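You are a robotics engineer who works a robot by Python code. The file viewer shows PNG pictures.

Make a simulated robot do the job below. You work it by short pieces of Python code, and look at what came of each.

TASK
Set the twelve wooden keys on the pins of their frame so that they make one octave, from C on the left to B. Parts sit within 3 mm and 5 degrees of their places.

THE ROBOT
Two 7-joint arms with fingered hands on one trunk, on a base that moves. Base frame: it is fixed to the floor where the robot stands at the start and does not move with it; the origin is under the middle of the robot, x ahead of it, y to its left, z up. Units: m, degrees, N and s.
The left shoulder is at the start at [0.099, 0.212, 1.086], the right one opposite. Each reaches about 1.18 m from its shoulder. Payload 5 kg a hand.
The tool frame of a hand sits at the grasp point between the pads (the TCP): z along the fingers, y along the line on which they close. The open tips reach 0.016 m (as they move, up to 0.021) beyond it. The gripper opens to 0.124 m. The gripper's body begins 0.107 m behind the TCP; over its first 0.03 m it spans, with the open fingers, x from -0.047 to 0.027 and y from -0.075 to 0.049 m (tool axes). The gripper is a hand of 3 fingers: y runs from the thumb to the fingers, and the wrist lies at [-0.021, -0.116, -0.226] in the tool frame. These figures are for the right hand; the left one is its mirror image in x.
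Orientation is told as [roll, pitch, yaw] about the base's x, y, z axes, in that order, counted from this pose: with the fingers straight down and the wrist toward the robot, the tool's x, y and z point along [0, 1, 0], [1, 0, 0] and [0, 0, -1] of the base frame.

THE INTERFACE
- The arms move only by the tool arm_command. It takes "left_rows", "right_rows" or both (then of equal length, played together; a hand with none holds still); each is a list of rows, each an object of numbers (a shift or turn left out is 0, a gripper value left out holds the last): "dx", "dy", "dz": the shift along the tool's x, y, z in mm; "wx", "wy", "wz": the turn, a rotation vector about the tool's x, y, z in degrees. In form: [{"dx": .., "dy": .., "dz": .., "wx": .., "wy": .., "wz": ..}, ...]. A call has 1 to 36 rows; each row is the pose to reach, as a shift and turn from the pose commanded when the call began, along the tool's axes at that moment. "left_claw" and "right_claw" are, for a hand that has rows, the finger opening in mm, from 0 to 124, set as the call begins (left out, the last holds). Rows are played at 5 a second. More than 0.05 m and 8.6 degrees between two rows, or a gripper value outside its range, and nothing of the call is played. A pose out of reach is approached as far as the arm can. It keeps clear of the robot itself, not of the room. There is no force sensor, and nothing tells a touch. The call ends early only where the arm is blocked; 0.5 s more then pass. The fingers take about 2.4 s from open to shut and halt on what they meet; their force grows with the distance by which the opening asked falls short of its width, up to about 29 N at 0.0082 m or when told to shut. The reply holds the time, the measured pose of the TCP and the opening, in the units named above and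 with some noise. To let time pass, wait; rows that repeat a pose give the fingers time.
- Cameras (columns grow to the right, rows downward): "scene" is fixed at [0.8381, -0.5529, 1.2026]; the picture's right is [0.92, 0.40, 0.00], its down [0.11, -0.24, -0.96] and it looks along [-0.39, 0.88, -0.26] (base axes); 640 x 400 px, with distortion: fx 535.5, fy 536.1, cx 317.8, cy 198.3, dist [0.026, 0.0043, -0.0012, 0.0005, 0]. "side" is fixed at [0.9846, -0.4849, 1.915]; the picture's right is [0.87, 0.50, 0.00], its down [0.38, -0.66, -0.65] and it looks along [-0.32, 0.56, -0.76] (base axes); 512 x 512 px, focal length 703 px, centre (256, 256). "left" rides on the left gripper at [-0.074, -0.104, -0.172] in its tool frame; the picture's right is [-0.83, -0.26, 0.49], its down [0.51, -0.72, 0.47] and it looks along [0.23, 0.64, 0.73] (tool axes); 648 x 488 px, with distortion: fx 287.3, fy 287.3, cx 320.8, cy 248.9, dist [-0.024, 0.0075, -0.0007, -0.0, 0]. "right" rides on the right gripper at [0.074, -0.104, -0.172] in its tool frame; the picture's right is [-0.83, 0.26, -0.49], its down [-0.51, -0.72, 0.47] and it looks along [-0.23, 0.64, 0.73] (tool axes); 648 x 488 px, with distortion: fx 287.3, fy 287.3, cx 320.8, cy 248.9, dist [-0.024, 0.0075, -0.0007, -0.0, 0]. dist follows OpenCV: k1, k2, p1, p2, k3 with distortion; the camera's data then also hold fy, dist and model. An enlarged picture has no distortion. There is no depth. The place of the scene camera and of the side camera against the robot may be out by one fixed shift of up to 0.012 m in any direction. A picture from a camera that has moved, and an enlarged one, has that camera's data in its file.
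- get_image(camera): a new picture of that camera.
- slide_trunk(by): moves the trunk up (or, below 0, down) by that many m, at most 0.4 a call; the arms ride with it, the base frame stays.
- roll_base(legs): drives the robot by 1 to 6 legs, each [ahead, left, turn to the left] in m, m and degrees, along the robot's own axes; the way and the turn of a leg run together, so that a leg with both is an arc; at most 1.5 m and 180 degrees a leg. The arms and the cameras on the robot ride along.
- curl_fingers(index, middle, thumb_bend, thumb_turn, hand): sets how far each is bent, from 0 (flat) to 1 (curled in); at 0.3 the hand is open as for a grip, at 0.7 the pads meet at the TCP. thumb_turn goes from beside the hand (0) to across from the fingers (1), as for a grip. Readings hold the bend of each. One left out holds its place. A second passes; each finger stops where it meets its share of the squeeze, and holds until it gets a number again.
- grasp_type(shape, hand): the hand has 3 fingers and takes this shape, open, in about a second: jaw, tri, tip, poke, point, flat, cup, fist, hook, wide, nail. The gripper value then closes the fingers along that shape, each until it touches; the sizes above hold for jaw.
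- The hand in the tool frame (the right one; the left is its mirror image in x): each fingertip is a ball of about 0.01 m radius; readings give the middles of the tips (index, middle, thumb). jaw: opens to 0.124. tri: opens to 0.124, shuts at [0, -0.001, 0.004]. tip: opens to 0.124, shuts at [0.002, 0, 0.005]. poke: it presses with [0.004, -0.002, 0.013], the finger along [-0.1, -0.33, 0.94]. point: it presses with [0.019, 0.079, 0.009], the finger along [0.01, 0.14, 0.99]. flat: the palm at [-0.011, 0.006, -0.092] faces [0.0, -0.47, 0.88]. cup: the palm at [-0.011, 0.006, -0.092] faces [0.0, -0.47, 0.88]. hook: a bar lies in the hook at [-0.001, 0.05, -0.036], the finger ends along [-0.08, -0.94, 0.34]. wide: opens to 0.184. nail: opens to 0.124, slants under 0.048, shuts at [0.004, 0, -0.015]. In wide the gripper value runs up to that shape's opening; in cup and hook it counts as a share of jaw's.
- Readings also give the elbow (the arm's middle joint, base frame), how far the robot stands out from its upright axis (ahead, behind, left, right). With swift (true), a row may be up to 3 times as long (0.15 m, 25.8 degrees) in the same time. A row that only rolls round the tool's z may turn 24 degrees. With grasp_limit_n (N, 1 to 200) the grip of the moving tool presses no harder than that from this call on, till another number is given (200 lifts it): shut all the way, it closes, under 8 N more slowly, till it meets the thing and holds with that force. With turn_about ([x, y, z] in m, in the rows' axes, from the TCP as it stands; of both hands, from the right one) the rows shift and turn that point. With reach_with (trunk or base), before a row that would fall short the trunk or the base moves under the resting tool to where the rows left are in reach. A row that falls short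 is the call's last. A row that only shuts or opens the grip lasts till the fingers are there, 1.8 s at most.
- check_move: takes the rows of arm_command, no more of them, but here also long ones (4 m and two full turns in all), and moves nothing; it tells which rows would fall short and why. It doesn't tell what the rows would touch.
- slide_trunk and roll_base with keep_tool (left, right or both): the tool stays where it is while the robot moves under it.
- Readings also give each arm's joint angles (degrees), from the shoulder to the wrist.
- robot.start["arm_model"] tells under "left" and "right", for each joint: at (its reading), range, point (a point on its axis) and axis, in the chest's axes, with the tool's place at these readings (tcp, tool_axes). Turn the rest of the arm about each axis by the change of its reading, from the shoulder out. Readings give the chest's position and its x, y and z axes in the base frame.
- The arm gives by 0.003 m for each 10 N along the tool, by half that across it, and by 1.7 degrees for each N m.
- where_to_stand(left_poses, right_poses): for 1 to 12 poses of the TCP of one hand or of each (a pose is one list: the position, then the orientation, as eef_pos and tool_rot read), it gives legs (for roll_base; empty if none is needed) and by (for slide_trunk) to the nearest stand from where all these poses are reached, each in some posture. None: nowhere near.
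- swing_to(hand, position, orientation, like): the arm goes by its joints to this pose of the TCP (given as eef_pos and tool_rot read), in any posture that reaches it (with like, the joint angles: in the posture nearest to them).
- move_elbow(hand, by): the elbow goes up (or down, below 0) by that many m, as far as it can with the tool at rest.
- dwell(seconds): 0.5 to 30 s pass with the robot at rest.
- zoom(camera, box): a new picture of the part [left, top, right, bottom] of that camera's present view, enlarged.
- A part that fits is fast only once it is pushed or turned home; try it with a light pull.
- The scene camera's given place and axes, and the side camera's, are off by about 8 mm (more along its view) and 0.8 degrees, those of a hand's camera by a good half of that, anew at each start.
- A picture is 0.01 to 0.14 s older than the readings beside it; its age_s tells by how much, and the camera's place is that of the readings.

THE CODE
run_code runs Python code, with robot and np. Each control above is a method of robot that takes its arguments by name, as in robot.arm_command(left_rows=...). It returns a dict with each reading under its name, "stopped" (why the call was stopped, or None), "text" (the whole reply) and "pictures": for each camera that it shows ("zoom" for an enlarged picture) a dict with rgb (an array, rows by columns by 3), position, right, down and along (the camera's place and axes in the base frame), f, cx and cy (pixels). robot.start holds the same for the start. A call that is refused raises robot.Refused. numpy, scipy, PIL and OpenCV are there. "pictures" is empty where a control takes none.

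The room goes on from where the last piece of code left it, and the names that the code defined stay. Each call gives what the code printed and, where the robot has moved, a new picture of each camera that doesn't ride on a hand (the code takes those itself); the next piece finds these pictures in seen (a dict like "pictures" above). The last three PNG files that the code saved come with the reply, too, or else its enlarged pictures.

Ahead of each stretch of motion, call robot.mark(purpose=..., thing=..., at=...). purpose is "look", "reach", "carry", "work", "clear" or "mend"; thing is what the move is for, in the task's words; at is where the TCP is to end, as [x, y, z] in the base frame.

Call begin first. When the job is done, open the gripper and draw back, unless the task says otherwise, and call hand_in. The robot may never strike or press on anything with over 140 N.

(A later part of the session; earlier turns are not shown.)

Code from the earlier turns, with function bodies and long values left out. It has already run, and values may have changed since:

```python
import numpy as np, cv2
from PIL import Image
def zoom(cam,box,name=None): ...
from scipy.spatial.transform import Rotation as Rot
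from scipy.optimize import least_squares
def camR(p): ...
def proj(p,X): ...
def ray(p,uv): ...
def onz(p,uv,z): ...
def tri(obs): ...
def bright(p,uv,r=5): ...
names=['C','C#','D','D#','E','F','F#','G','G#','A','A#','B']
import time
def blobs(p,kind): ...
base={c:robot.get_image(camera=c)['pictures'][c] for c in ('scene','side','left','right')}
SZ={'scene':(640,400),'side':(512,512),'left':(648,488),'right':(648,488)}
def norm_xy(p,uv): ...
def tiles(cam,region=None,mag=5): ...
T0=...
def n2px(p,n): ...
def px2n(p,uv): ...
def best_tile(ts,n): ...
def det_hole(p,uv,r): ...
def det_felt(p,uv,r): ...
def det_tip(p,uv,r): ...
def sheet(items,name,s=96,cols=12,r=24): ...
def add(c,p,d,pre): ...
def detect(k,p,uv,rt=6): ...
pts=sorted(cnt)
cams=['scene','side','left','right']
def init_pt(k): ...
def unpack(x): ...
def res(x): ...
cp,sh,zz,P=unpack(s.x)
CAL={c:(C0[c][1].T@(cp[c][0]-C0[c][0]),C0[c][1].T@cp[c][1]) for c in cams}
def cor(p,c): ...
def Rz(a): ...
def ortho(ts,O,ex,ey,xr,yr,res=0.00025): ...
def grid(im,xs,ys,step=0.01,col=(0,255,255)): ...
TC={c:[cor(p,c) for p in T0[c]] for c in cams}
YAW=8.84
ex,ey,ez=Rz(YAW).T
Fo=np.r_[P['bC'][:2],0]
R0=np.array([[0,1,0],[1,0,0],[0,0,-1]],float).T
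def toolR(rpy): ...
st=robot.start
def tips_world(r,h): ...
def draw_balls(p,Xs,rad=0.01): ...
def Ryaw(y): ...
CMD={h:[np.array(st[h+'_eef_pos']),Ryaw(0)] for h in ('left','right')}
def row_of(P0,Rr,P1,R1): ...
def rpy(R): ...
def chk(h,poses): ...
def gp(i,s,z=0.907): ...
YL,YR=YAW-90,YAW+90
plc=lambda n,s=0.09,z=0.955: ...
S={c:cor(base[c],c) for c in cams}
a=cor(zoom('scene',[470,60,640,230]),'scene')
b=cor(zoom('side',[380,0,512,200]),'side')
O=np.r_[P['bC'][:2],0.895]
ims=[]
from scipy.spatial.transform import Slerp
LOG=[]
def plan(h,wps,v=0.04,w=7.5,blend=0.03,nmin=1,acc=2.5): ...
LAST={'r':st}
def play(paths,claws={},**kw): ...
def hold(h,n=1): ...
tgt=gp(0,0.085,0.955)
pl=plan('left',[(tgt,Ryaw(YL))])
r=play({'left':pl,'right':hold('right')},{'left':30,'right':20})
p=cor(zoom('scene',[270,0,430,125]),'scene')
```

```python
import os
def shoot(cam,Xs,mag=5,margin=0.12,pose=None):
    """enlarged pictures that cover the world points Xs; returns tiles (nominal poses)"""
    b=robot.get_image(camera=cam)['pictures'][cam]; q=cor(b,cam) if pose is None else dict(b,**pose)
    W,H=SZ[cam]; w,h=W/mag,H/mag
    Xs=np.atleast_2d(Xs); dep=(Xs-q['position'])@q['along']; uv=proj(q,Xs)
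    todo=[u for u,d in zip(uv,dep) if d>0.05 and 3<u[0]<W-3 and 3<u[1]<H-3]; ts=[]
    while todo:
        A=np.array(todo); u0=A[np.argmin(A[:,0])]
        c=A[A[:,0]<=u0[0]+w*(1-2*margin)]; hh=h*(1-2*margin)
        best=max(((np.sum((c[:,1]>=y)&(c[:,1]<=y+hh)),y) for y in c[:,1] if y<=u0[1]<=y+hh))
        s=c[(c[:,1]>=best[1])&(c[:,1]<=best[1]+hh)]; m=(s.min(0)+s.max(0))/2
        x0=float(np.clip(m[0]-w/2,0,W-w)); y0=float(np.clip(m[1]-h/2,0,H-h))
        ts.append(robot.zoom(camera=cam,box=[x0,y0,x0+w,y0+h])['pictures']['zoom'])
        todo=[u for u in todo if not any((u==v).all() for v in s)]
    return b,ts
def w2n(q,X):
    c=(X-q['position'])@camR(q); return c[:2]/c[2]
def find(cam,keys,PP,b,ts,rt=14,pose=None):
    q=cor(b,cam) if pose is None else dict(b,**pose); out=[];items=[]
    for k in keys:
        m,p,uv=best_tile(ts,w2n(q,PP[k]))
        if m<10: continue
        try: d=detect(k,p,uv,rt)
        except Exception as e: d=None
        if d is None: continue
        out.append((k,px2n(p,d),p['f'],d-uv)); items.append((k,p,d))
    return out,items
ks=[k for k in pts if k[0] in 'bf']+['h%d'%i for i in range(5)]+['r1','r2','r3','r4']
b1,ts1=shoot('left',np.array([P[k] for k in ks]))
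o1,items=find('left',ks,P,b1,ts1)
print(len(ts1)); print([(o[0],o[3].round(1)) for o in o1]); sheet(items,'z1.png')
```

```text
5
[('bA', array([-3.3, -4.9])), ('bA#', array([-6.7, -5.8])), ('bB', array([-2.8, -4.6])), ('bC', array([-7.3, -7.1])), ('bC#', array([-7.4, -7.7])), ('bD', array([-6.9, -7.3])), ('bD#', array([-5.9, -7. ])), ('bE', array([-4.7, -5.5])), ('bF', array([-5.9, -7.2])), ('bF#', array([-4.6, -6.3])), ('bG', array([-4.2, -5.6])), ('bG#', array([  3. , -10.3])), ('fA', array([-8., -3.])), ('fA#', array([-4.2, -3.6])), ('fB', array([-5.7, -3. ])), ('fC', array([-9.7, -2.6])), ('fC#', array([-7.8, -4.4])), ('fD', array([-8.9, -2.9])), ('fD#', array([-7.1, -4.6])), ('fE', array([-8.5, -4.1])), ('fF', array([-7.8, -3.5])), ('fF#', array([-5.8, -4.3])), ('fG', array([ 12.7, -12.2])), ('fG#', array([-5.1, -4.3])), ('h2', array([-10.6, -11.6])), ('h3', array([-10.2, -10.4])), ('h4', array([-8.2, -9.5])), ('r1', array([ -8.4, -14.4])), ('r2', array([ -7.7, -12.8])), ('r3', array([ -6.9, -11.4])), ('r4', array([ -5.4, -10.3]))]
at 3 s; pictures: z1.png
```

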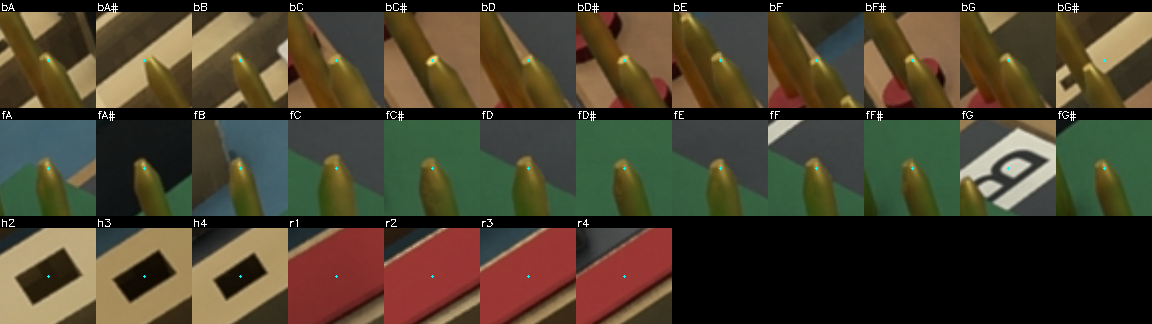

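```python
lib=r'''
import numpy as np, cv2
from scipy.ndimage import map_coordinates, gaussian_filter1d
from scipy.spatial.transform import Rotation as Rot
NAMES=['C','C#','D','D#','E','F','F#','G','G#','A','A#','B']
def rv(v): return Rot.from_rotvec(v).as_matrix()
def seg(a,b,n,m=0.1):
    a=np.array(a,float);b=np.array(b,float);t=np.linspace(m,1-m,n)[:,None]
    d=(b-a)/np.linalg.norm(b-a); return np.c_[a+t*(b-a),np.tile(d,(n,1)),np.zeros(n)]
def rect(x0,x1,y0,y1,z,nx,ny,m=0.15):
    return [seg((x0,y0,z),(x1,y0,z),nx,m),seg((x0,y1,z),(x1,y1,z),nx,m),seg((x0,y0,z),(x0,y1,z),ny,m),seg((x1,y0,z),(x1,y1,z),ny,m)]
def cyl(x,y,z0,z1,r,n):
    o=[]
    for s in (1,-1):
        a=seg((x,y,z0),(x,y,z1),n,0.0); a[:,6]=s*r; o.append(a)
    return o
def cone(x,y,z,r,dr):
    # silhouette points of the taper: tangent is fixed later (flag by tiny tilt is not needed)
    return []
def circ(x,y,z,r,n):
    t=np.arange(n)*2*np.pi/n+0.2
    return [np.c_[x+r*np.cos(t),y+r*np.sin(t),np.full(n,z),-np.sin(t),np.cos(t),np.zeros(n),np.zeros(n)]]
def key_edges(g,kind):
    """mm; origin at the hole on the top face; x to the back"""
    E=[]; H=g['H']
    if kind=='K':
        w=g['wk']/2; xb=g['xb']-18; x0=-27; f0=g['f0']-18; f1=g['f1']-18
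        for s in (1,-1):
            E+=[seg((x0,s*w,0),(xb,s*w,0),30,0.02),seg((g['kx']+3,s*w,-H),(xb,s*w,-H),48,0.02)]
            E+=[seg((-76,s*w,0),(-31,s*w,0),9,0.02)]
            E+=[seg((g['kx'],s*w,-H),(g['kx'],s*w,0),3,0.25),seg((g['kp'],s*w,-H),(g['kp'],s*w,0),3,0.25)]
    else:
        w=g['w_'+kind]/2; xb=g['xb']; f0=g['f0']; f1=g['f1']; iz=g['iz']; hc=g['hc_'+kind]; hw=g['hw']/2
        for s in (1,-1):
            E+=[seg((-10,s*w,0),(xb,s*w,0),30,0.02),seg((g['xh'],s*w,-H),(xb,s*w,-H),48,0.02)]
            E+=[seg((g['xh'],s*(w+g['io']),iz),(g['xi'],s*(w+g['io']),iz),20,0.04)]
            E+=[seg((g['xf'],hc+s*(hw+g['io']),iz),(g['xh'],hc+s*(hw+g['io']),iz),10,0.06),seg((g['xf']+2,hc+s*hw,-H),(g['xh'],hc+s*hw,-H),10,0.06)]
        E+=[seg((g['xf'],hc-hw,iz),(g['xf'],hc+hw,iz),6,0.15),seg((g['xi'],-w,iz),(g['xi'],w,iz),4,0.2)]
    E+=rect(-g['hx']/2,g['hx']/2,-g['hy']/2,g['hy']/2,0,3,3,0.3)
    E+=[seg((xb,-w,0),(xb,w,0),3,0.25)]
    return np.vstack(E)
def key_boxes(g,kind):
    H=g['H']
    if kind=='K':
        w=g['wk']/2; return [((g['kx'],-w,-H),(g['xb']-18,w,0)),((g['kx']+3,-w+1,0),(-29,w-1,12))]
    w=g['w_'+kind]/2; hc=g['hc_'+kind]; hw=g['hw']/2
    return [((g['xh'],-w,-H),(g['xb'],w,0)),((g['xh'],-w,0),(g['xi'],w,g['iz'])),((g['xf']+1,hc-hw,-H),(g['xh'],hc+hw,g['iz']))]
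def pin_xy(g,n):
    k='#' in n
    return (g['bk'] if k else 0.0,g['y'+n]),((g['fk'],g['y'+n]) if k else (g['fw'],g['fy0']-g['fp']*'CDEFGAB'.index(n)))
def frame_edges(g):
    """mm; origin at the C balance pin on the washer's top"""
    E=[]
    for n in NAMES:
        (bx,by),(fx,fy)=pin_xy(g,n)
        E+=cyl(bx,by,4,24.2,g['pr'],6)+cyl(fx,fy,-6,3,g['pr'],4)+circ(bx,by,0,g['wr'],10)
    E+=rect(g['a0'],g['a1'],g['ay0'],g['ay1'],g['az'],16,30,0.03)
    E+=rect(g['c0'],g['c1'],g['cy0'],g['cy1'],g['cz'],6,30,0.06)
    return np.vstack(E)
def frame_boxes(g):
    B=[((g['a0']-2,g['ay0']-2,-21),(g['a1']+2,g['ay1']+2,g['az']-1.2)),((g['c0']-2,g['cy0']-2,-21),(g['c1']+2,g['cy1']+2,g['cz']-1.2)),((-6,-162,-21),(24,10,-2.5))]
    return B
def frame_pinboxes(g):
    B=[]
    for n in NAMES:
        (bx,by),(fx,fy)=pin_xy(g,n); r=1.2
        B+=[((bx-r,by-r,0),(bx+r,by+r,27)),((fx-r,fy-r,-9),(fx+r,fy+r,6))]
    return B
def world_pts(E,pose,cpos):
    p,R=pose; X=p+E[:,:3]@R.T*1e-3; T=E[:,3:6]@R.T
    s=np.cross(T,X-cpos); s/=np.linalg.norm(s,axis=1)[:,None]
    return X+s*E[:,6:7]*1e-3,T
def hidden(X,cpos,boxes,grow=0.0):
    """boxes: list of (pose,lo,hi,grow) in mm"""
    out=np.zeros(len(X),bool)
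    for (p,R),lo,hi,gr in boxes:
        a=(X-p)@R*1e3; c=(cpos-p)@R*1e3; d=c-a; L=np.linalg.norm(d,axis=1); d=d/L[:,None]; d[np.abs(d)<1e-9]=1e-9
        t0=(np.array(lo)-gr-a)/d; t1=(np.array(hi)+gr-a)/d
        tn=np.minimum(t0,t1).max(1); tf=np.maximum(t0,t1).min(1)
        out|=(tf>np.maximum(tn,0.0)+0.05)&(tn<L)
    return out
def hidden_caps(X,cpos,caps):
    out=np.zeros(len(X),bool); d=cpos-X; L=np.linalg.norm(d,axis=1); d=d/L[:,None]
    for a,b,r in caps:
        n=max(2,int(np.linalg.norm(b-a)/(r*0.4))+1)
        for c in np.linspace(a,b,n):
            t=np.clip(((c-X)*d).sum(1),0,L); out|=np.linalg.norm(X+d*t[:,None]-c,axis=1)<r
    return out
def nproj(cam,X):
    c=(X-cam[0])@cam[1]; return c[:,:2]/c[:,2:3],c[:,2]
def search(ts,cam,X,T,rng_mm,thr=5.0):
    """edge search along the normal; returns idx, measured normalised pt, normal, f, strength"""
    n,z=nproj(cam,X); n2,_=nproj(cam,X+T*1e-4); t=n2-n; ln=np.linalg.norm(t,axis=1)*z/1e-4; t/=np.linalg.norm(t,axis=1)[:,None]+1e-12; nr=np.c_[-t[:,1],t[:,0]]
    M=np.full((len(ts),len(X)),-1e9)
    for j,p in enumerate(ts):
        H,W=p['rgb'].shape[:2]; u=n*p['f']+[p['cx'],p['cy']]
        M[j]=np.minimum(np.minimum(u[:,0],W-1-u[:,0]),np.minimum(u[:,1],H-1-u[:,1]))
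    bj=M.argmax(0); bm=M.max(0); res=[]
    for j,p in enumerate(ts):
        I=np.where((bj==j)&(bm>7)&(z>0.03)&(ln>0.25))[0]
        if not len(I): continue
        if 'flt' not in p: p['flt']=np.sqrt(p['rgb'].astype(np.float32)+6)*16
        f=p['f']; u=n[I]*f+[p['cx'],p['cy']]; rp=np.maximum(rng_mm*1e-3*f/z[I],1.8); Rm=int(np.ceil(rp.max()))+3
        s=np.arange(-Rm,Rm+0.01,0.5); a=np.array([-2,-1,0,1,2.])
        Q=u[:,None,None,:]+s[None,:,None,None]*nr[I][:,None,None,:]+a[None,None,:,None]*t[I][:,None,None,:]
        sh=Q.shape[:3]; Qf=Q.reshape(sh[0],-1,2).astype(np.float32)
        pr=cv2.remap(p['flt'],Qf[...,0],Qf[...,1],cv2.INTER_CUBIC,borderMode=cv2.BORDER_REPLICATE).reshape(sh+(3,)).mean(2)
        gr=np.linalg.norm(gaussian_filter1d(pr,1.5,axis=1,order=1),axis=2)*2
        pk=np.zeros_like(gr,bool); pk[:,1:-1]=(gr[:,1:-1]>=gr[:,:-2])&(gr[:,1:-1]>gr[:,2:])
        sc=np.where(pk&(np.abs(s)[None]<=rp[:,None])&(gr>thr),np.minimum(gr,40)*np.exp(-0.5*(s[None]/(0.8*rp[:,None]))**2),0)
        k=sc.argmax(1); ok=sc.max(1)>0; k=np.clip(k,1,len(s)-2); ii=np.arange(len(I))
        g0,g1,g2=gr[ii,k-1],gr[ii,k],gr[ii,k+1]; off=s[k]+0.5*0.5*(g0-g2)/(g0-2*g1+g2-1e-9)
        m=n[I]+nr[I]*(off/f)[:,None]
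        res.append(np.c_[I,m,nr[I],np.full(len(I),f),g1,np.full(len(I),j)][ok])
    return np.vstack(res) if res else np.zeros((0,8))
'''
open('elib.py','w').write(lib); exec(lib)
sc=1/1.006
g=dict(H=20,wk=11.8,xb=142,f0=78,f1=98,iz=1.0,hw=22.4,xh=-108,xi=-12,xf=-159.5,io=0.0,hx=5.4,hy=4.4,kx=-123,kp=-78,
 w_CF=12.5,w_EB=12.5,w_D=12.5,w_G=12.5,w_A=12.5,hc_CF=-5,hc_EB=5,hc_D=0,hc_G=-1.5,hc_A=2,
 bk=18,fk=-80,fw=-133,fy0=-5,fp=23.53,pr=1.8,wr=5,a0=-151,a1=-67,ay0=-160,ay1=8.5,az=-9.3,c0=119,c1=141,cy0=-160,cy1=8.5,cz=0)
for n in names: g['y'+n]=float(((P['b'+n]-Fo)@Rz(YAW))[1]*1000*sc)
KIND={0:'G',1:'EB',2:'K',3:'D',4:'EB',5:'K',6:'CF',7:'K',8:'CF',9:'K',10:'A',11:'K'}
KP={}
for i in range(12):
    d=P['r%d'%i]-P['h%d'%i]; KP[i]=(P['h%d'%i].copy(),Rz(np.degrees(np.arctan2(d[1],d[0]))))
FP=(np.r_[P['bC'][:2],0.9158],Rz(YAW))
# rough check of the felt rectangles and heads
ims=[]
for c,z in (('left',0.9065),('side',0.9065)):
    im,xs,ys=ortho(TC[c],np.r_[FP[0][:2],z],ex,ey,(-0.18,-0.04),(-0.18,0.03),0.0004); ims.append(grid(im,xs,ys))
for c,z in (('left',0.9158),('side',0.9158)):
    im,xs,ys=ortho(TC[c],np.r_[FP[0][:2],z],ex,ey,(0.08,0.18),(-0.18,0.03),0.0004); ims.append(grid(im,xs,ys))
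Image.fromarray(np.hstack(ims)).save('z1.png')
```

```text
at 3 s; pictures: z1.png
```

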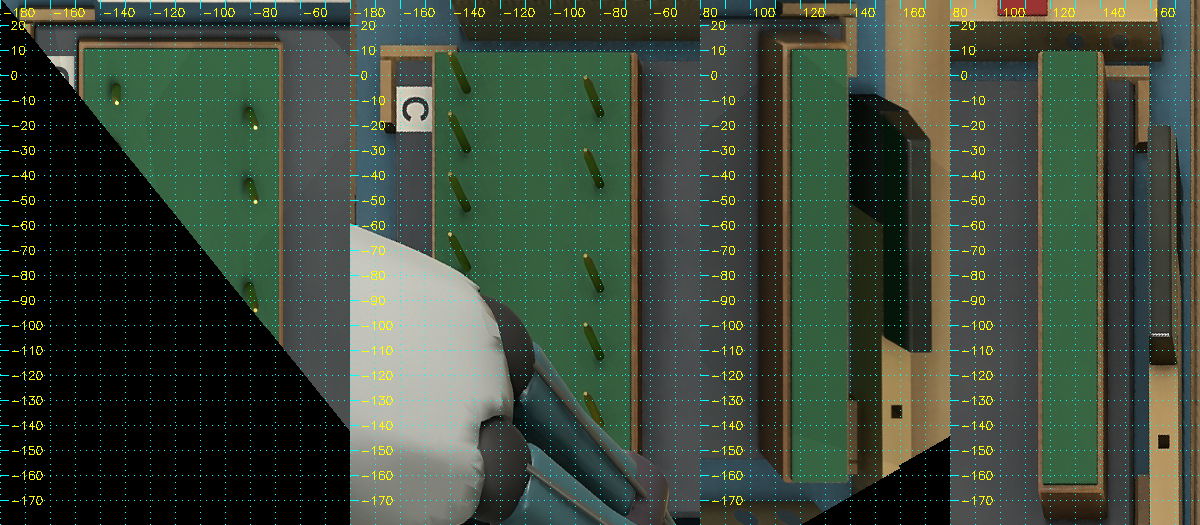

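```python
g.update(a0=-145.7,a1=-67.5,ay1=9.7,ay0=-161.5,c0=116,c1=138,cy0=-161.5,cy1=9.7)
def hand_caps(r,h,own=False):
    p=np.array(r[h+'_eef_pos']); R=toolR(r[h+'_tool_rot']); m=1 if h=='right' else -1
    W=lambda x,y,z: p+R@np.array([m*x,y,z]); tp=np.array(r[h+'_fingertips']); C=[]
    for j,x in ((0,0.014),(1,-0.018)):
        t=p+R@tp[j]; ty=tp[j][1]; mid=W(x,0.05+0.42*ty,-0.048)
        dip=t+R@np.array([0,0.02-0.1*ty,-0.016])
        C+=[(t,dip,0.0145),(dip,mid,0.0165),(mid,W(x,0.03,-0.11),0.018)]
    t=p+R@tp[2]; mid=W(0,-0.028+0.4*tp[2][1],-0.07)
    C+=[(t,mid,0.017),(mid,W(0,-0.045,-0.125),0.022)]
    if not own:
        wr=W(-0.021,-0.116,-0.226); el=np.array(r[h+'_elbow'])
        C+=[(W(-0.003,0.015,-0.115),W(-0.005,-0.07,-0.17),0.045),(W(-0.005,-0.07,-0.17),wr,0.055),(wr,el,0.075),(W(0.074,-0.104,-0.172),wr,0.03)]
    return C
def all_caps(r,cam): return hand_caps(r,'left',cam=='left')+hand_caps(r,'right',cam=='right')
def scene_boxes(FP,KP,skip=None,gr=0.6):
    B=[(FP,lo,hi,0) for lo,hi in frame_boxes(g)+frame_pinboxes(g)]
    for i in KP:
        B+=[(KP[i],lo,hi,(-0.15 if i==skip else gr)) for lo,hi in key_boxes(g,KIND[i])]
    return B
def body_edges(b,g): return frame_edges(g) if b=='F' else key_edges(g,KIND[b])
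def cover(cam,bodies,mag,r=None,step=3):
    X=np.vstack([world_pts(body_edges(b,g),FP if b=='F' else KP[b],np.zeros(3))[0][::step] for b in bodies])
    return shoot(cam,X,mag=mag,margin=0.04)
r1=LAST['r']
V=[dict(cam=c,b=base[c],ts=T0[c],r=st) for c in cams]
b,ts=cover('left',['F',0,1,2,3,4],4); V.append(dict(cam='left',b=b,ts=ts,r=r1)); print(len(ts))
def vpose(v,CAL,e=None):
    b=v['b']; R=camR(b); p=np.array(b['position']); dt,dR=CAL[v['cam']]; p,R=p+R@dt,R@dR
    if e is not None:
        c=np.array(v['r'][v['cam']+'_eef_pos']); Q=rv(e[3:]); p,R=c+e[:3]+Q@(p-c),Q@R
    return p,R
def match(v,cam,bodies,FP,KP,rng):
    out={}
    caps=all_caps(v['r'],v['cam'])
    for b in bodies:
        E=body_edges(b,g); X,T=world_pts(E,FP if b=='F' else KP[b],cam[0])
        vis=~hidden(X,cam[0],scene_boxes(FP,KP,b))&~hidden_caps(X,cam[0],caps)
        I=np.where(vis)[0]
        if not len(I): continue
        m=search(v['ts'],cam,X[I],T[I],rng)
        if len(m): m[:,0]=I[m[:,0].astype(int)]; out[b]=m
    return out
def eres(E,pose,cam,m):
    X,T=world_pts(E[m[:,0].astype(int)],pose,cam[0]); n,z=nproj(cam,X)
    return ((n-m[:,1:3])*m[:,3:5]).sum(1)*m[:,5]
GK=[k for k in g if k not in ('yC','fw','bk','fk','f0','f1')]
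for v in V: v['e']=np.zeros(6)
def joint(rng,freeg=True):
    global CAL,FP,KP,g
    for v in V: v['m']=match(v,vpose(v,CAL,v['e'] if v['cam'] in('left','right') else None),['F']+list(range(12)),FP,KP,rng)
    hv=[v for v in V if v['cam'] in('left','right')]; g0=dict(g); F0=FP;K0=dict(KP); gk=GK if freeg else []
    x0=np.r_[np.concatenate([np.r_[CAL[c][0],Rot.from_matrix(CAL[c][1]).as_rotvec()] for c in cams]),np.concatenate([v['e'] for v in hv]),np.zeros(4+1+36+len(gk))]*1e3
    o1=24+6*len(hv)
    def un(x):
        x=x*1e-3
        cal={c:(x[6*i:6*i+3],rv(x[6*i+3:6*i+6])) for i,c in enumerate(cams)}
        es={id(v):x[24+6*i:30+6*i] for i,v in enumerate(hv)}
        F=(F0[0]+x[o1:o1+3],rv([0,0,x[o1+3]])@F0[1])
        K={i:(np.r_[K0[i][0][:2]+x[o1+5+3*i:o1+7+3*i],K0[0][0][2]+x[o1+4]],rv([0,0,x[o1+7+3*i]])@K0[i][1]) for i in range(12)}
        gg=dict(g0)
        for j,k in enumerate(gk): gg[k]=g0[k]+x[o1+41+j]*1e3
        return cal,es,F,K,gg
    def f(x,det=False):
        cal,es,F,K,gg=un(x); Es={'F':frame_edges(gg)}; Ek={k:key_edges(gg,k) for k in set(KIND.values())}; r=[];D=[]
        for v in V:
            cam=vpose(v,cal,es.get(id(v))); rr=np.concatenate([eres(Es['F'] if b=='F' else Ek[KIND[b]],F if b=='F' else K[b],cam,m) for b,m in v['m'].items()])
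            D.append(rr); r.append(np.sign(rr)*np.sqrt(np.log1p((rr/0.6)**2))*0.6)
        if det: return D
        for i,c in enumerate(cams):
            fx=c in('scene','side'); r+=[x[6*i:6*i+3]/(8 if fx else 3),x[6*i+3:6*i+6]/(9 if fx else 5)]
        for i,v in enumerate(hv): r+=[x[24+6*i:27+6*i]/0.6,x[27+6*i:30+6*i]/1.5]
        r.append(x[o1+41:]/2); r+=[np.atleast_1d(a) for a in EXTRA(cal,es,F,K,gg)]
        return np.concatenate(r)
    s=least_squares(f,x0,diff_step=None,max_nfev=8,x_scale=1.0,method='trf')
    CAL,es,FP,KP,gg=un(s.x); g.update(gg)
    for v in hv: v['e']=es[id(v)]
    print('rng',rng,'cost',round(s.cost,1),[(len(d),round(float(np.median(np.abs(d))),2)) for d in f(s.x,True)])
EXTRA=lambda *a: []
# start the new view from the point matches
def pnp0(v,obs):
    def f(e):
        cam=vpose(v,CAL,e*1e-3); n,z=nproj(cam,np.array([P[o[0]] for o in obs])); return np.r_[((n-np.array([o[1] for o in obs]))*1400).ravel(),e/5]
    v['e']=least_squares(f,np.zeros(6),loss='cauchy',f_scale=2).x*1e-3; print(v['e']*1e3)
pnp0(V[4],o1)
t=time.time(); joint(1.5); print(time.time()-t); joint(0.8); joint(0.5)
print({k:round(float(v),2) for k,v in g.items()})
for c in cams: print(c,CAL[c][0]*1e3,Rot.from_matrix(CAL[c][1]).as_rotvec(degrees=True))
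for v in V: print(v['cam'],v['e'][:3]*1e3,np.degrees(v['e'][3:]))
print(FP[0],rpy(FP[1]@R0),KP[0][0])
```

```text
8
[-1.1406  3.7721 -0.4312  0.0328  2.1205  1.76  ]
rng 1.5 cost 589.5 [(1839, 0.16), (2316, 0.09), (1484, 0.14), (1261, 0.13), (1348, 0.14)]
15.854618787765503
rng 0.8 cost 360.6 [(1889, 0.16), (2323, 0.08), (1483, 0.13), (1269, 0.14), (1460, 0.14)]
rng 0.5 cost 296.7 [(1866, 0.14), (2307, 0.08), (1462, 0.12), (1262, 0.13), (1459, 0.14)]
{'H': 18.91, 'wk': 11.66, 'xb': 142.03, 'f0': 78.0, 'f1': 98.0, 'iz': 1.51, 'hw': 22.43, 'xh': -108.29, 'xi': -12.09, 'xf': -159.51, 'io': 0.02, 'hx': 5.44, 'hy': 4.42, 'kx': -121.94, 'kp': -76.04, 'w_CF': 12.37, 'w_EB': 12.43, 'w_D': 12.44, 'w_G': 12.37, 'w_A': 12.39, 'hc_CF': -5.04, 'hc_EB': 5.02, 'hc_D': 0.01, 'hc_G': -1.64, 'hc_A': 1.66, 'bk': 18.0, 'fk': -80.0, 'fw': -133.0, 'fy0': -5.01, 'fp': 23.57, 'pr': 1.73, 'wr': 4.94, 'a0': -145.89, 'a1': -67.35, 'ay0': -162.11, 'ay1': 10.6, 'az': -10.14, 'c0': 115.26, 'c1': 138.29, 'cy0': -161.84, 'cy1': 10.65, 'cz': -0.16, 'yC': 0.0, 'yC#': -14.43, 'yD': -28.56, 'yD#': -42.7, 'yE': -57.15, 'yF': -70.63, 'yF#': -84.09, 'yG': -97.62, 'yG#': -111.07, 'yA': -124.53, 'yA#': -137.98, 'yB': -151.45}
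scene [-6.7127  6.4838 10.9682] [ 0.8032 -0.154  -0.23  ]
side [-2.8706  5.1297  6.0289] [-0.5129 -0.1403 -0.1039]
left [ 3.3786 -0.7933 -4.2317] [-0.1257 -0.0594 -0.0889]
right [ 0.9124 -2.5027  1.4218] [ 0.2048 -0.0531  0.6307]
scene [0. 0. 0.] [0. 0. 0.]
side [0. 0. 0.] [0. 0. 0.]
left [-0.0062 -0.14   -0.4017] [ 0.0012 -0.0065 -0.0248]
right [0.1183 0.0072 0.0233] [ 0.0448 -0.0178 -0.0337]
left [-0.0433  0.1102  0.4741] [ 0.0081 -0.008   0.0417]
[0.6026 0.3    0.9183] [0.     0.     8.8687] [0.5915 0.4933 0.9095]
at 3 s; pictures: 108_zoom.png, 109_zoom.png, 110_zoom.png
```

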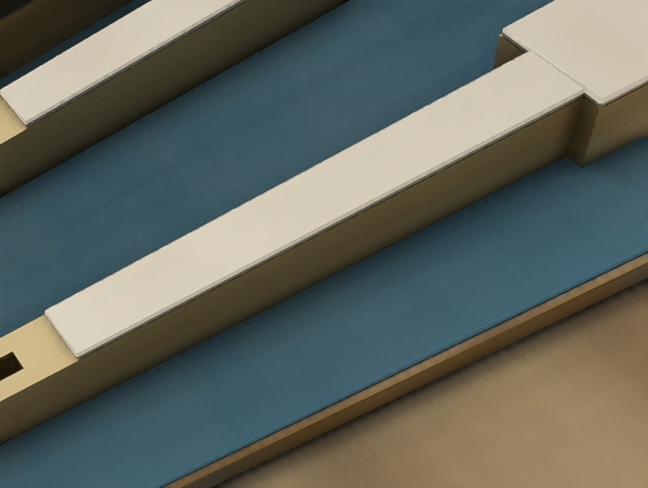

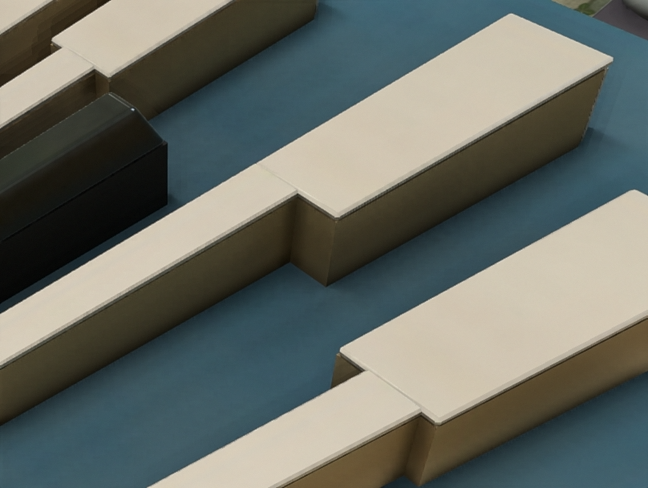

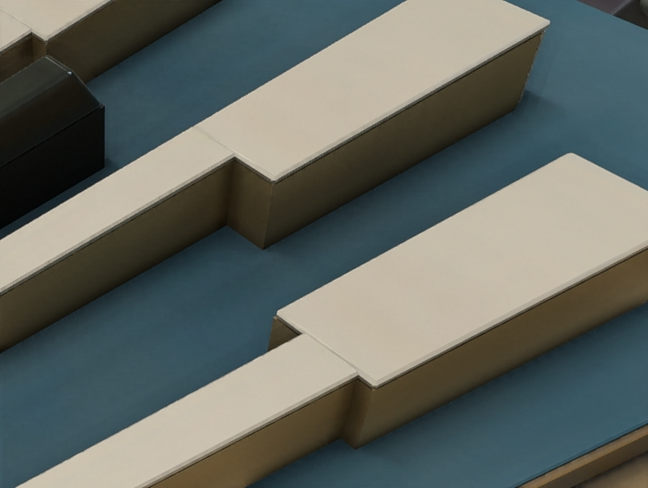

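```python
def cpic(p,cam,e=None,r=None):
    pp,R=vpose(dict(b=p,cam=cam,r=r),CAL,e); q=dict(p); q['position']=pp; q['right'],q['down'],q['along']=R.T; return q
def zoom_at(cam,X,mag=6):
    b=robot.get_image(camera=cam)['pictures'][cam]; u=proj(cor(b,cam),X)[0]; W,H=SZ[cam]; w,h=W/mag,H/mag
    x0=float(np.clip(u[0]-w/2,0,W-w)); y0=float(np.clip(u[1]-h/2,0,H-h))
    return robot.zoom(camera=cam,box=[x0,y0,x0+w,y0+h])['pictures']['zoom']
Tr,Tl=tips_world(r1,'right'),tips_world(r1,'left')
FT=[('scene','right',zoom_at('scene',Tr.mean(0),5)),('scene','left',zoom_at('scene',Tl.mean(0),6)),('side','right',zoom_at('side',Tr.mean(0),6)),('side','left',zoom_at('side',Tl.mean(0),6)),('right','right',zoom_at('right',Tr.mean(0),4)),('left','left',zoom_at('left',Tl.mean(0),4))]
ims=[draw_balls(cor(p,c),tips_world(r1,h)) for c,h,p in FT]
for j in range(3): Image.fromarray(np.hstack(ims[2*j:2*j+2])).save('z%d.png'%(j+1))
```

```text
at 3 s; pictures: z1.png, z2.png, z3.png
```

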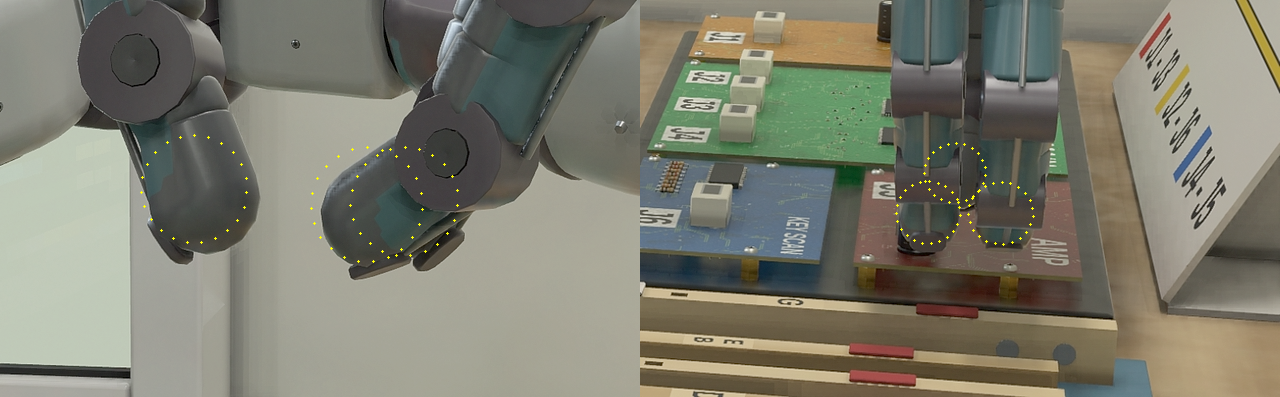

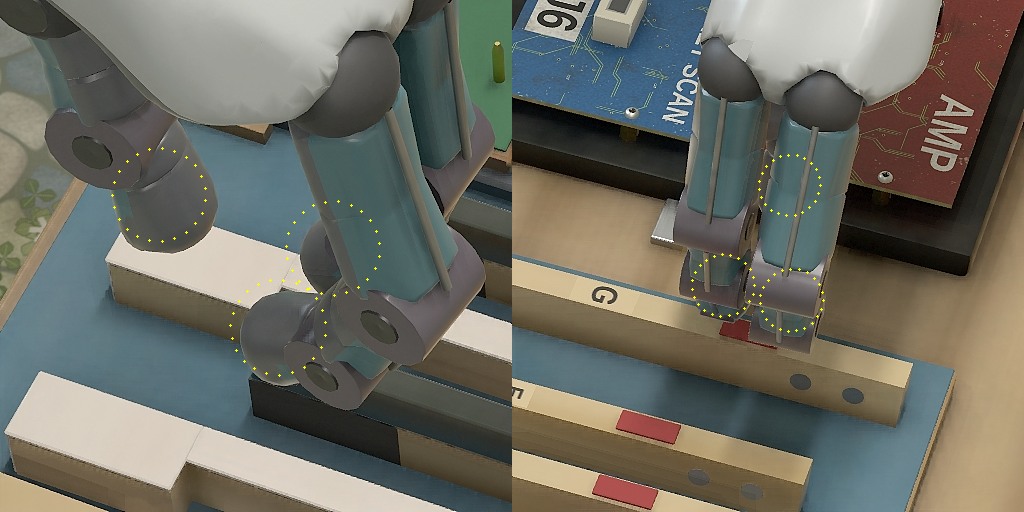

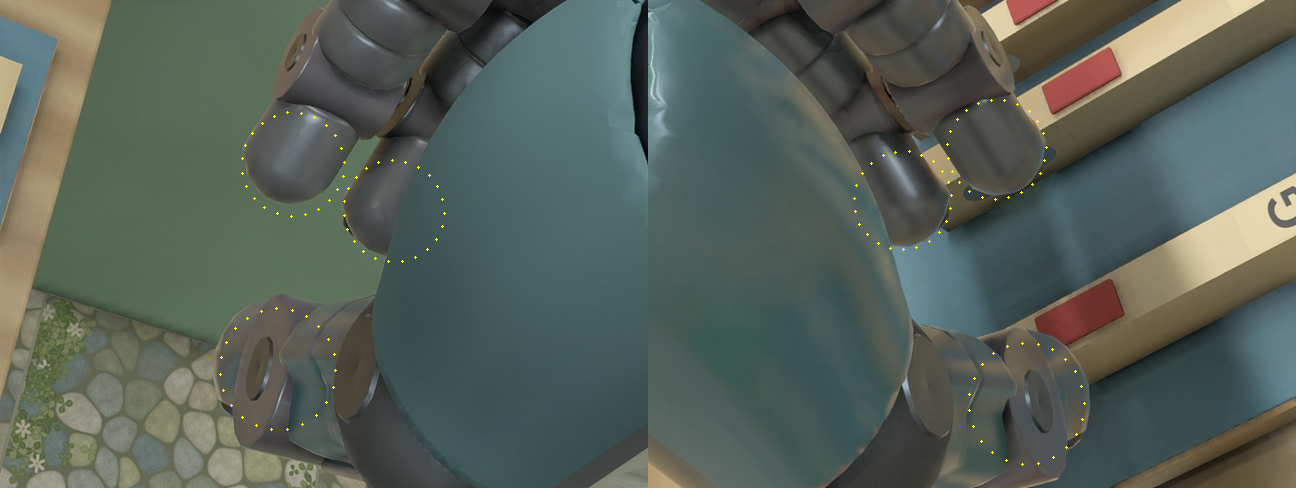

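```python
def mul(A,B): return (A[0]+A[1]@B[0],A[1]@B[1])
def inv(A): return (-A[1].T@A[0],A[1].T)
def reading(h,r=None):
    r=r or LAST['r']; return np.array(r[h+'_eef_pos']),toolR(r[h+'_tool_rot'])
def tcp_of(v):
    p,R=reading(v['cam'],v['r']); return p+v['e'][:3],rv(v['e'][3:])@R
ACT={'left':tcp_of(V[4])}
def cmd_for(h,T):
    """commanded pose that should bring the true TCP to T, from the last measured offset"""
    return (T[0]+OFF[h][0],OFF[h][1]@T[1])
OFF={'left':(CMD['left'][0]-ACT['left'][0],CMD['left'][1]@ACT['left'][1].T),'right':(np.zeros(3),np.eye(3))}
print(OFF['left'][0]*1e3,Rot.from_matrix(OFF['left'][1]).as_rotvec(degrees=True))
def grasp_pose(h,i,s,zc,dy=0.0,roll=0.0):
    """TCP pose for key i: s mm behind the hole, ball centres zc mm over the wood top"""
    Rk=Ryaw(-90 if h=='left' else 90)
    Rk=Rk@Rot.from_euler('x',roll,degrees=True).as_matrix()
    return mul(KP[i],(np.array([s,dy,zc+4.5])*1e-3,Rk))
T=grasp_pose('left',0,85,-3.5,dy=-0.4); print(T[0],rpy(T[1]))
robot.mark(purpose='reach',thing='G key',at=[float(x) for x in T[0]])
r=play({'left':plan('left',[cmd_for('left',T)],v=0.025)},{'left':20})
def view(cam,bodies,mag):
    b,ts=cover(cam,bodies,mag); return dict(cam=cam,b=b,ts=ts,r=LAST['r'],e=np.zeros(6))
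def fit(views,free,static,rngs=(2.5,1.2,0.6,0.5),planar=(),sig=(0.01,0.1),verbose=True):
    global FP
    get=lambda b: FP if b=='F' else KP[b]
    hv=[v for v in views if v['cam'] in('left','right')]; B0={b:get(b) for b in free}; e0=[v['e'].copy() for v in hv]
    Es={b:body_edges(b,g) for b in list(free)+list(static)}
    x=np.zeros(6*(len(hv)+len(free)))
    def un(x):
        x=x*1e-3; es={id(v):e0[i]+x[6*i:6*i+6] for i,v in enumerate(hv)}; o=6*len(hv)
        return es,{b:(B0[b][0]+x[o+6*i:o+6*i+3],rv(x[o+6*i+3:o+6*i+6])@B0[b][1]) for i,b in enumerate(free)}
    for rng in rngs:
        for v in views:
            hand=v['cam'] in('left','right')
            v['m']=match(v,vpose(v,CAL,v['e'] if hand else None),list(free)+(list(static) if hand else []),FP,KP,rng)
        c=max(0.5,rng*1.2)
        def f(x,det=False):
            es,Bs=un(x); r=[];D={}
            for v in views:
                cam=vpose(v,CAL,es.get(id(v)))
                for b,m in v['m'].items():
                    rr=eres(Es[b],Bs.get(b) or get(b),cam,m); D[(v['cam'],b)]=rr; r.append(np.sign(rr)*np.sqrt(np.log1p((rr/c)**2))*c)
            if det: return D
            for v in hv: r+=[es[id(v)][:3]/0.003,es[id(v)][3:]/0.01]
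            o=6*len(hv)
            for i,b in enumerate(free):
                y=x[o+6*i:o+6*i+6]*1e-3; r+=[y[:3]/sig[0],y[3:]/sig[1]]
                if b in planar: r+=[y[2:3]/1e-5,y[3:5]/1e-4]
            return np.concatenate(r)
        s=least_squares(f,x,max_nfev=15); x=s.x; es,Bs=un(x)
        for v in hv: v['e']=es[id(v)]
        for b in free:
            if b=='F': FP=Bs[b]
            else: KP[b]=Bs[b]
    if verbose:
        print(' '.join('%s/%s:%d,%.2f'%(k[0][:2],k[1],len(d),np.median(np.abs(d))) for k,d in f(x,True).items()))
        for v in hv: print(v['cam'],'e mm',(v['e'][:3]*1e3).round(2),'deg',np.degrees(v['e'][3:]).round(2))
        cov=np.linalg.inv(s.jac.T@s.jac)*0.25; o=6*len(hv)
        for i,b in enumerate(free):
            y=x[o+6*i:o+6*i+6]; print(' body',b,'moved mm',y[:3].round(2),'deg',np.degrees(y[3:]*1e-3).round(2),'sd',np.sqrt(np.diag(cov))[o+6*i:o+6*i+3].round(2))
def settle_off(v):
    h=v['cam']; ACT[h]=tcp_of(v); OFF[h]=(CMD[h][0]-ACT[h][0],CMD[h][1]@ACT[h][1].T)
def keyrel(h,i):
    A=mul(inv(KP[i]),ACT[h]); tp=A[0]+np.array(LAST['r'][h+'_fingertips'])@A[1].T
    print('tips in key frame (index, middle, thumb) mm',(tp*1e3).round(1).tolist())
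v=view('left',[0,1,2,3,4],3); fit([v],[],['F',0,1,2,3,4]); V.append(v); settle_off(v); keyrel('left',0)
Image.fromarray(v['b']['rgb']).save('z1.png')
Image.fromarray(draw_balls(cor(zoom_at('side',T[0]),'side'),[])).save('z2.png')
```

```text
[-0.0581 -0.8105  1.1259] [ 0.1213 -0.1744  0.0984]
[0.6756 0.506  0.9105] [  0.       0.     -81.1389]
left t 4.7 rows 5 pos [0.6762, 0.5056, 0.9101] err mm [ 0.7  0.4 -1.5] deg [ 0.11  0.01 -0.16] w 0.0191
le/F:165,0.11 le/0:149,0.09 le/1:168,0.12 le/2:65,0.23 le/3:129,0.22 le/4:141,0.23
left e mm [ 1.1   0.66 -0.17] deg [0.07 0.14 0.1 ]
tips in key frame (index, middle, thumb) mm [[79.2, -20.6, -4.9], [101.8, -19.3, -4.4], [86.9, 20.6, -2.9]]
at 5 s; pictures: scene, side, z1.png, z2.png
```

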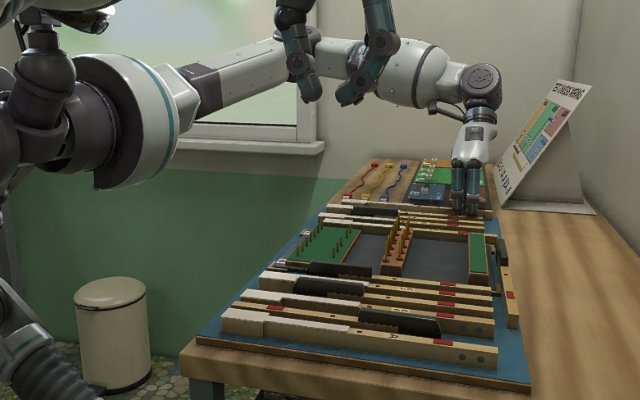

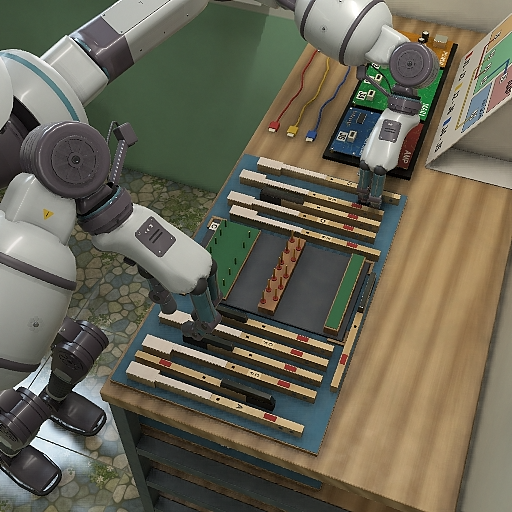

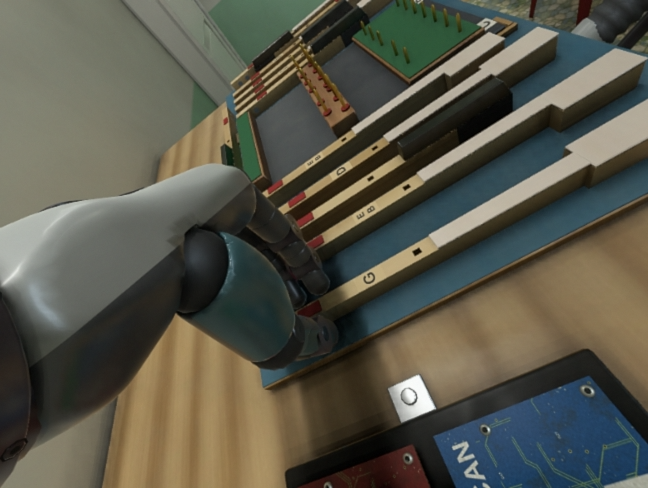

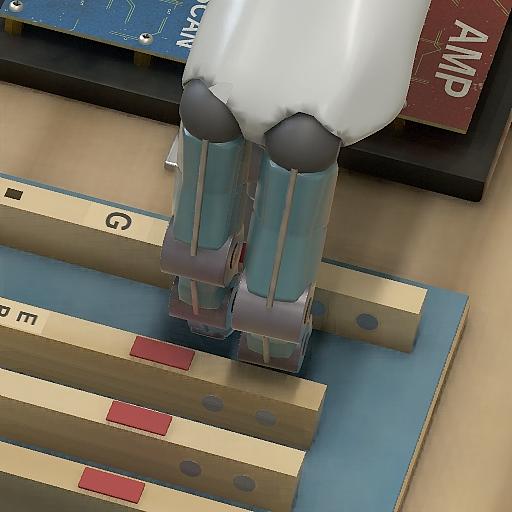

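```python
r=play({'left':hold('left',1)},{'left':0},grasp_limit_n=22)
print(r['left_fingertips'],r['left_bend'],r['text'][:0])
v=view('left',[0,1,2,3,4],3); fit([v],[0],['F',1,2,3,4]); settle_off(v); keyrel('left',0)
print(KP[0][0],Rot.from_matrix(KP[0][1]).as_euler('xyz',degrees=True))
Image.fromarray(zoom('left',[250,220,430,360])['rgb']).save('z1.png')
```

```text
left t 5.8 rows 1 pos [0.6765, 0.5056, 0.9102] err mm [ 1.   0.4 -1.4] deg [ 0.12 -0.09 -0.16] w 0.0067
[[-0.0079, 0.013, 0.0048], [0.0164, 0.014, 0.005], [0.0001, -0.0136, 0.0027]] [0.68, 0.68, 0.68, 1.0] 
le/0:54,0.23 le/F:166,0.10 le/1:168,0.14 le/2:66,0.24 le/3:129,0.21 le/4:141,0.22
left e mm [ 1.06  0.99 -0.12] deg [0.06 0.11 0.12]
 body 0 moved mm [ -0.3   -6.91 -12.23] deg [-4.   -6.96  3.56] sd [0.08 0.87 1.39]
tips in key frame (index, middle, thumb) mm [[80.3, -11.6, -1.7], [104.3, -14.0, -4.6], [90.2, 14.2, 1.9]]
[0.5912 0.4864 0.8973] [-5.238  -6.0916 12.7103]
at 6 s; pictures: scene, side, z1.png
```

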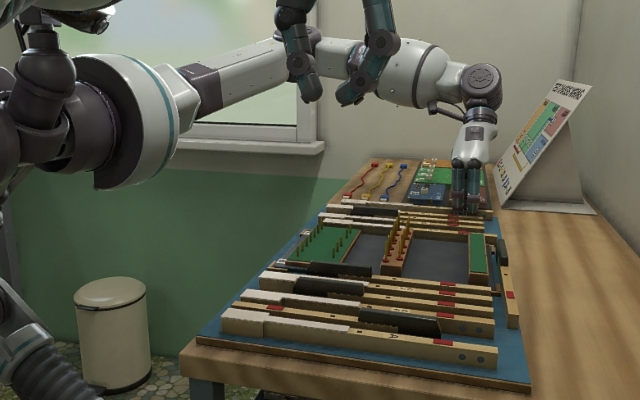

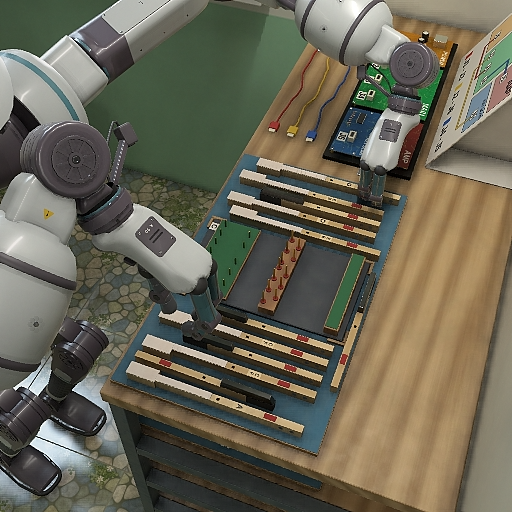

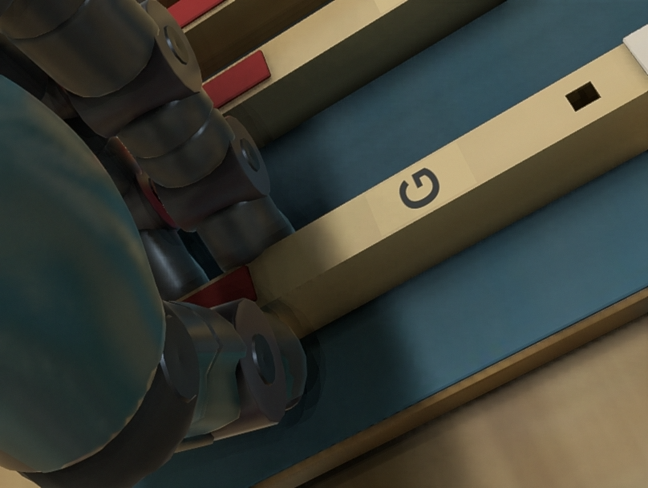

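```python
def score(views,b,pose,rng=0.9):
    E=body_edges(b,g); tot=0
    for v in views:
        cam=vpose(v,CAL,v['e'] if v['cam'] in('left','right') else None); X,T=world_pts(E,pose,cam[0])
        key=('vis',b)
        if key not in v:
            K2=dict(KP);K2[b]=pose; v[key]=np.where(~hidden(X,cam[0],scene_boxes(FP,K2,b))&~hidden_caps(X,cam[0],all_caps(v['r'],v['cam'])))[0][::2]
        I=v[key]
        if len(I):
            m=search(v['ts'],cam,X[I],T[I],rng,thr=7); tot+=np.minimum(m[:,6],25).sum()/25 if len(m) else 0
    return tot
def about(pose,s,roll=0,pitch=0,yaw=0,d=(0,0,0)):
    c=(np.array([s,0,-3.5])*1e-3,np.eye(3)); D=(np.array(d)*1e-3,Rot.from_euler('xyz',[roll,pitch,yaw],degrees=True).as_matrix())
    return mul(mul(mul(pose,c),D),inv(c))
def coarse(views,b,pose,s,yaws,pitches=(0,),dys=(0,)):
    for v in views: v.pop(('vis',b),None)
    score(views,b,pose)
    c=sorted([(score(views,b,about(pose,s,0,p,y,(0,dy,0)),1.2),y,p,dy) for y in yaws for p in pitches for dy in dys],reverse=True)
    print('coarse',[tuple(np.round(a,1).tolist()) for a in c[:3]]); _,y,p,dy=c[0]; KP[b]=about(pose,s,0,p,y,(0,dy,0))
def overlay(v,bodies,name=None,p=None,scale=2):
    cam=vpose(v,CAL,v['e'] if v['cam'] in('left','right') else None); p=p or v['b']
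    q=dict(p); q['position']=cam[0]; q['right'],q['down'],q['along']=cam[1].T
    im=cv2.resize((255*(p['rgb']/255.)**0.75).astype(np.uint8),None,fx=scale,fy=scale,interpolation=cv2.INTER_CUBIC)
    for b in bodies:
        X,T=world_pts(body_edges(b,g),FP if b=='F' else KP[b],cam[0]); vis=~hidden(X,cam[0],scene_boxes(FP,KP,b))&~hidden_caps(X,cam[0],all_caps(v['r'],v['cam']))&((X-cam[0])@cam[1][:,2]>0.05)
        for u in proj(q,X[vis]) if vis.any() else []:
            if np.abs(u).max()<3000: cv2.circle(im,(int(round((u[0]+.5)*scale-.5)),int(round((u[1]+.5)*scale-.5))),1,(255,0,255) if b!='F' else (0,255,255),-1)
    if name: Image.fromarray(im).save(name)
    return im
K0start=(np.array([0.5915,0.4933,KP[1][0][2]]),KP[1][1].copy()); KP[0]=K0start
vs=[v,view('side',[0],4),view('scene',[0],4)]
coarse(vs,0,K0start,88,np.arange(-6,6.1,0.5),(0,),(-2,0,2))
fit(vs,[0],['F',1,2,3,4],rngs=(1.5,1,0.6,0.5)); settle_off(v); keyrel('left',0)
print(KP[0][0],Rot.from_matrix(KP[0][1]).as_euler('xyz',degrees=True))
overlay(v,[0,'F'],'z1.png')
```

```text
coarse [(194.6, 0.5, 0.0, -2.0), (166.1, 1.0, 0.0, 0.0), (165.9, 0.0, 0.0, -2.0)]
le/0:144,0.15 le/F:166,0.12 le/1:168,0.14 le/2:66,0.25 le/3:129,0.20 le/4:141,0.21 si/0:161,0.07 sc/0:124,0.22
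left e mm [ 1.03  1.01 -0.09] deg [0.07 0.1  0.13]
 body 0 moved mm [ 0.26 -0.29  0.5 ] deg [ 2.25  0.43 -0.22] sd [0.03 0.02 0.02]
tips in key frame (index, middle, thumb) mm [[78.9, -10.6, -4.3], [103.2, -11.7, -4.3], [87.0, 16.0, -3.1]]
[0.5922 0.4903 0.91  ] [2.2943 0.0608 9.1598]
at 6 s; pictures: z1.png
```

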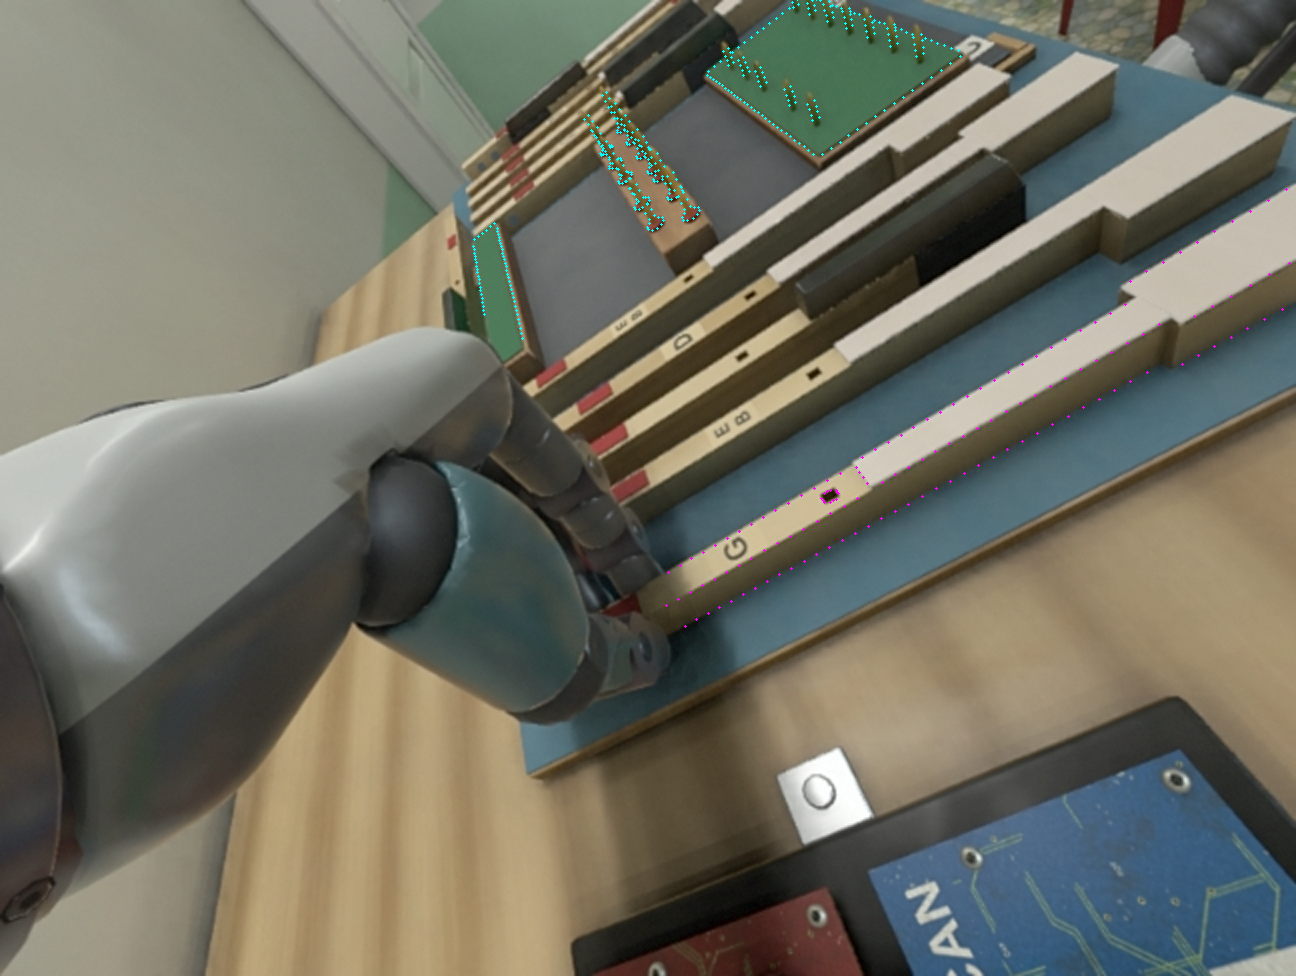

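```python
def tips_true(h): return ACT[h][0]+np.array(LAST['r'][h+'_fingertips'])@ACT[h][1].T
p=zoom_at('left',ACT['left'][0],5); a=draw_balls(cpic(p,'left',v['e'],LAST['r']),tips_true('left'))
p=zoom_at('side',ACT['left'][0],6); b=draw_balls(cor(p,'side'),tips_true('left'))
Image.fromarray(np.hstack([a,b[:488]])).save('z1.png')
print(robot.get_image(camera='left')['text'])
```

```text
taken
at 6 s; pictures: z1.png
```

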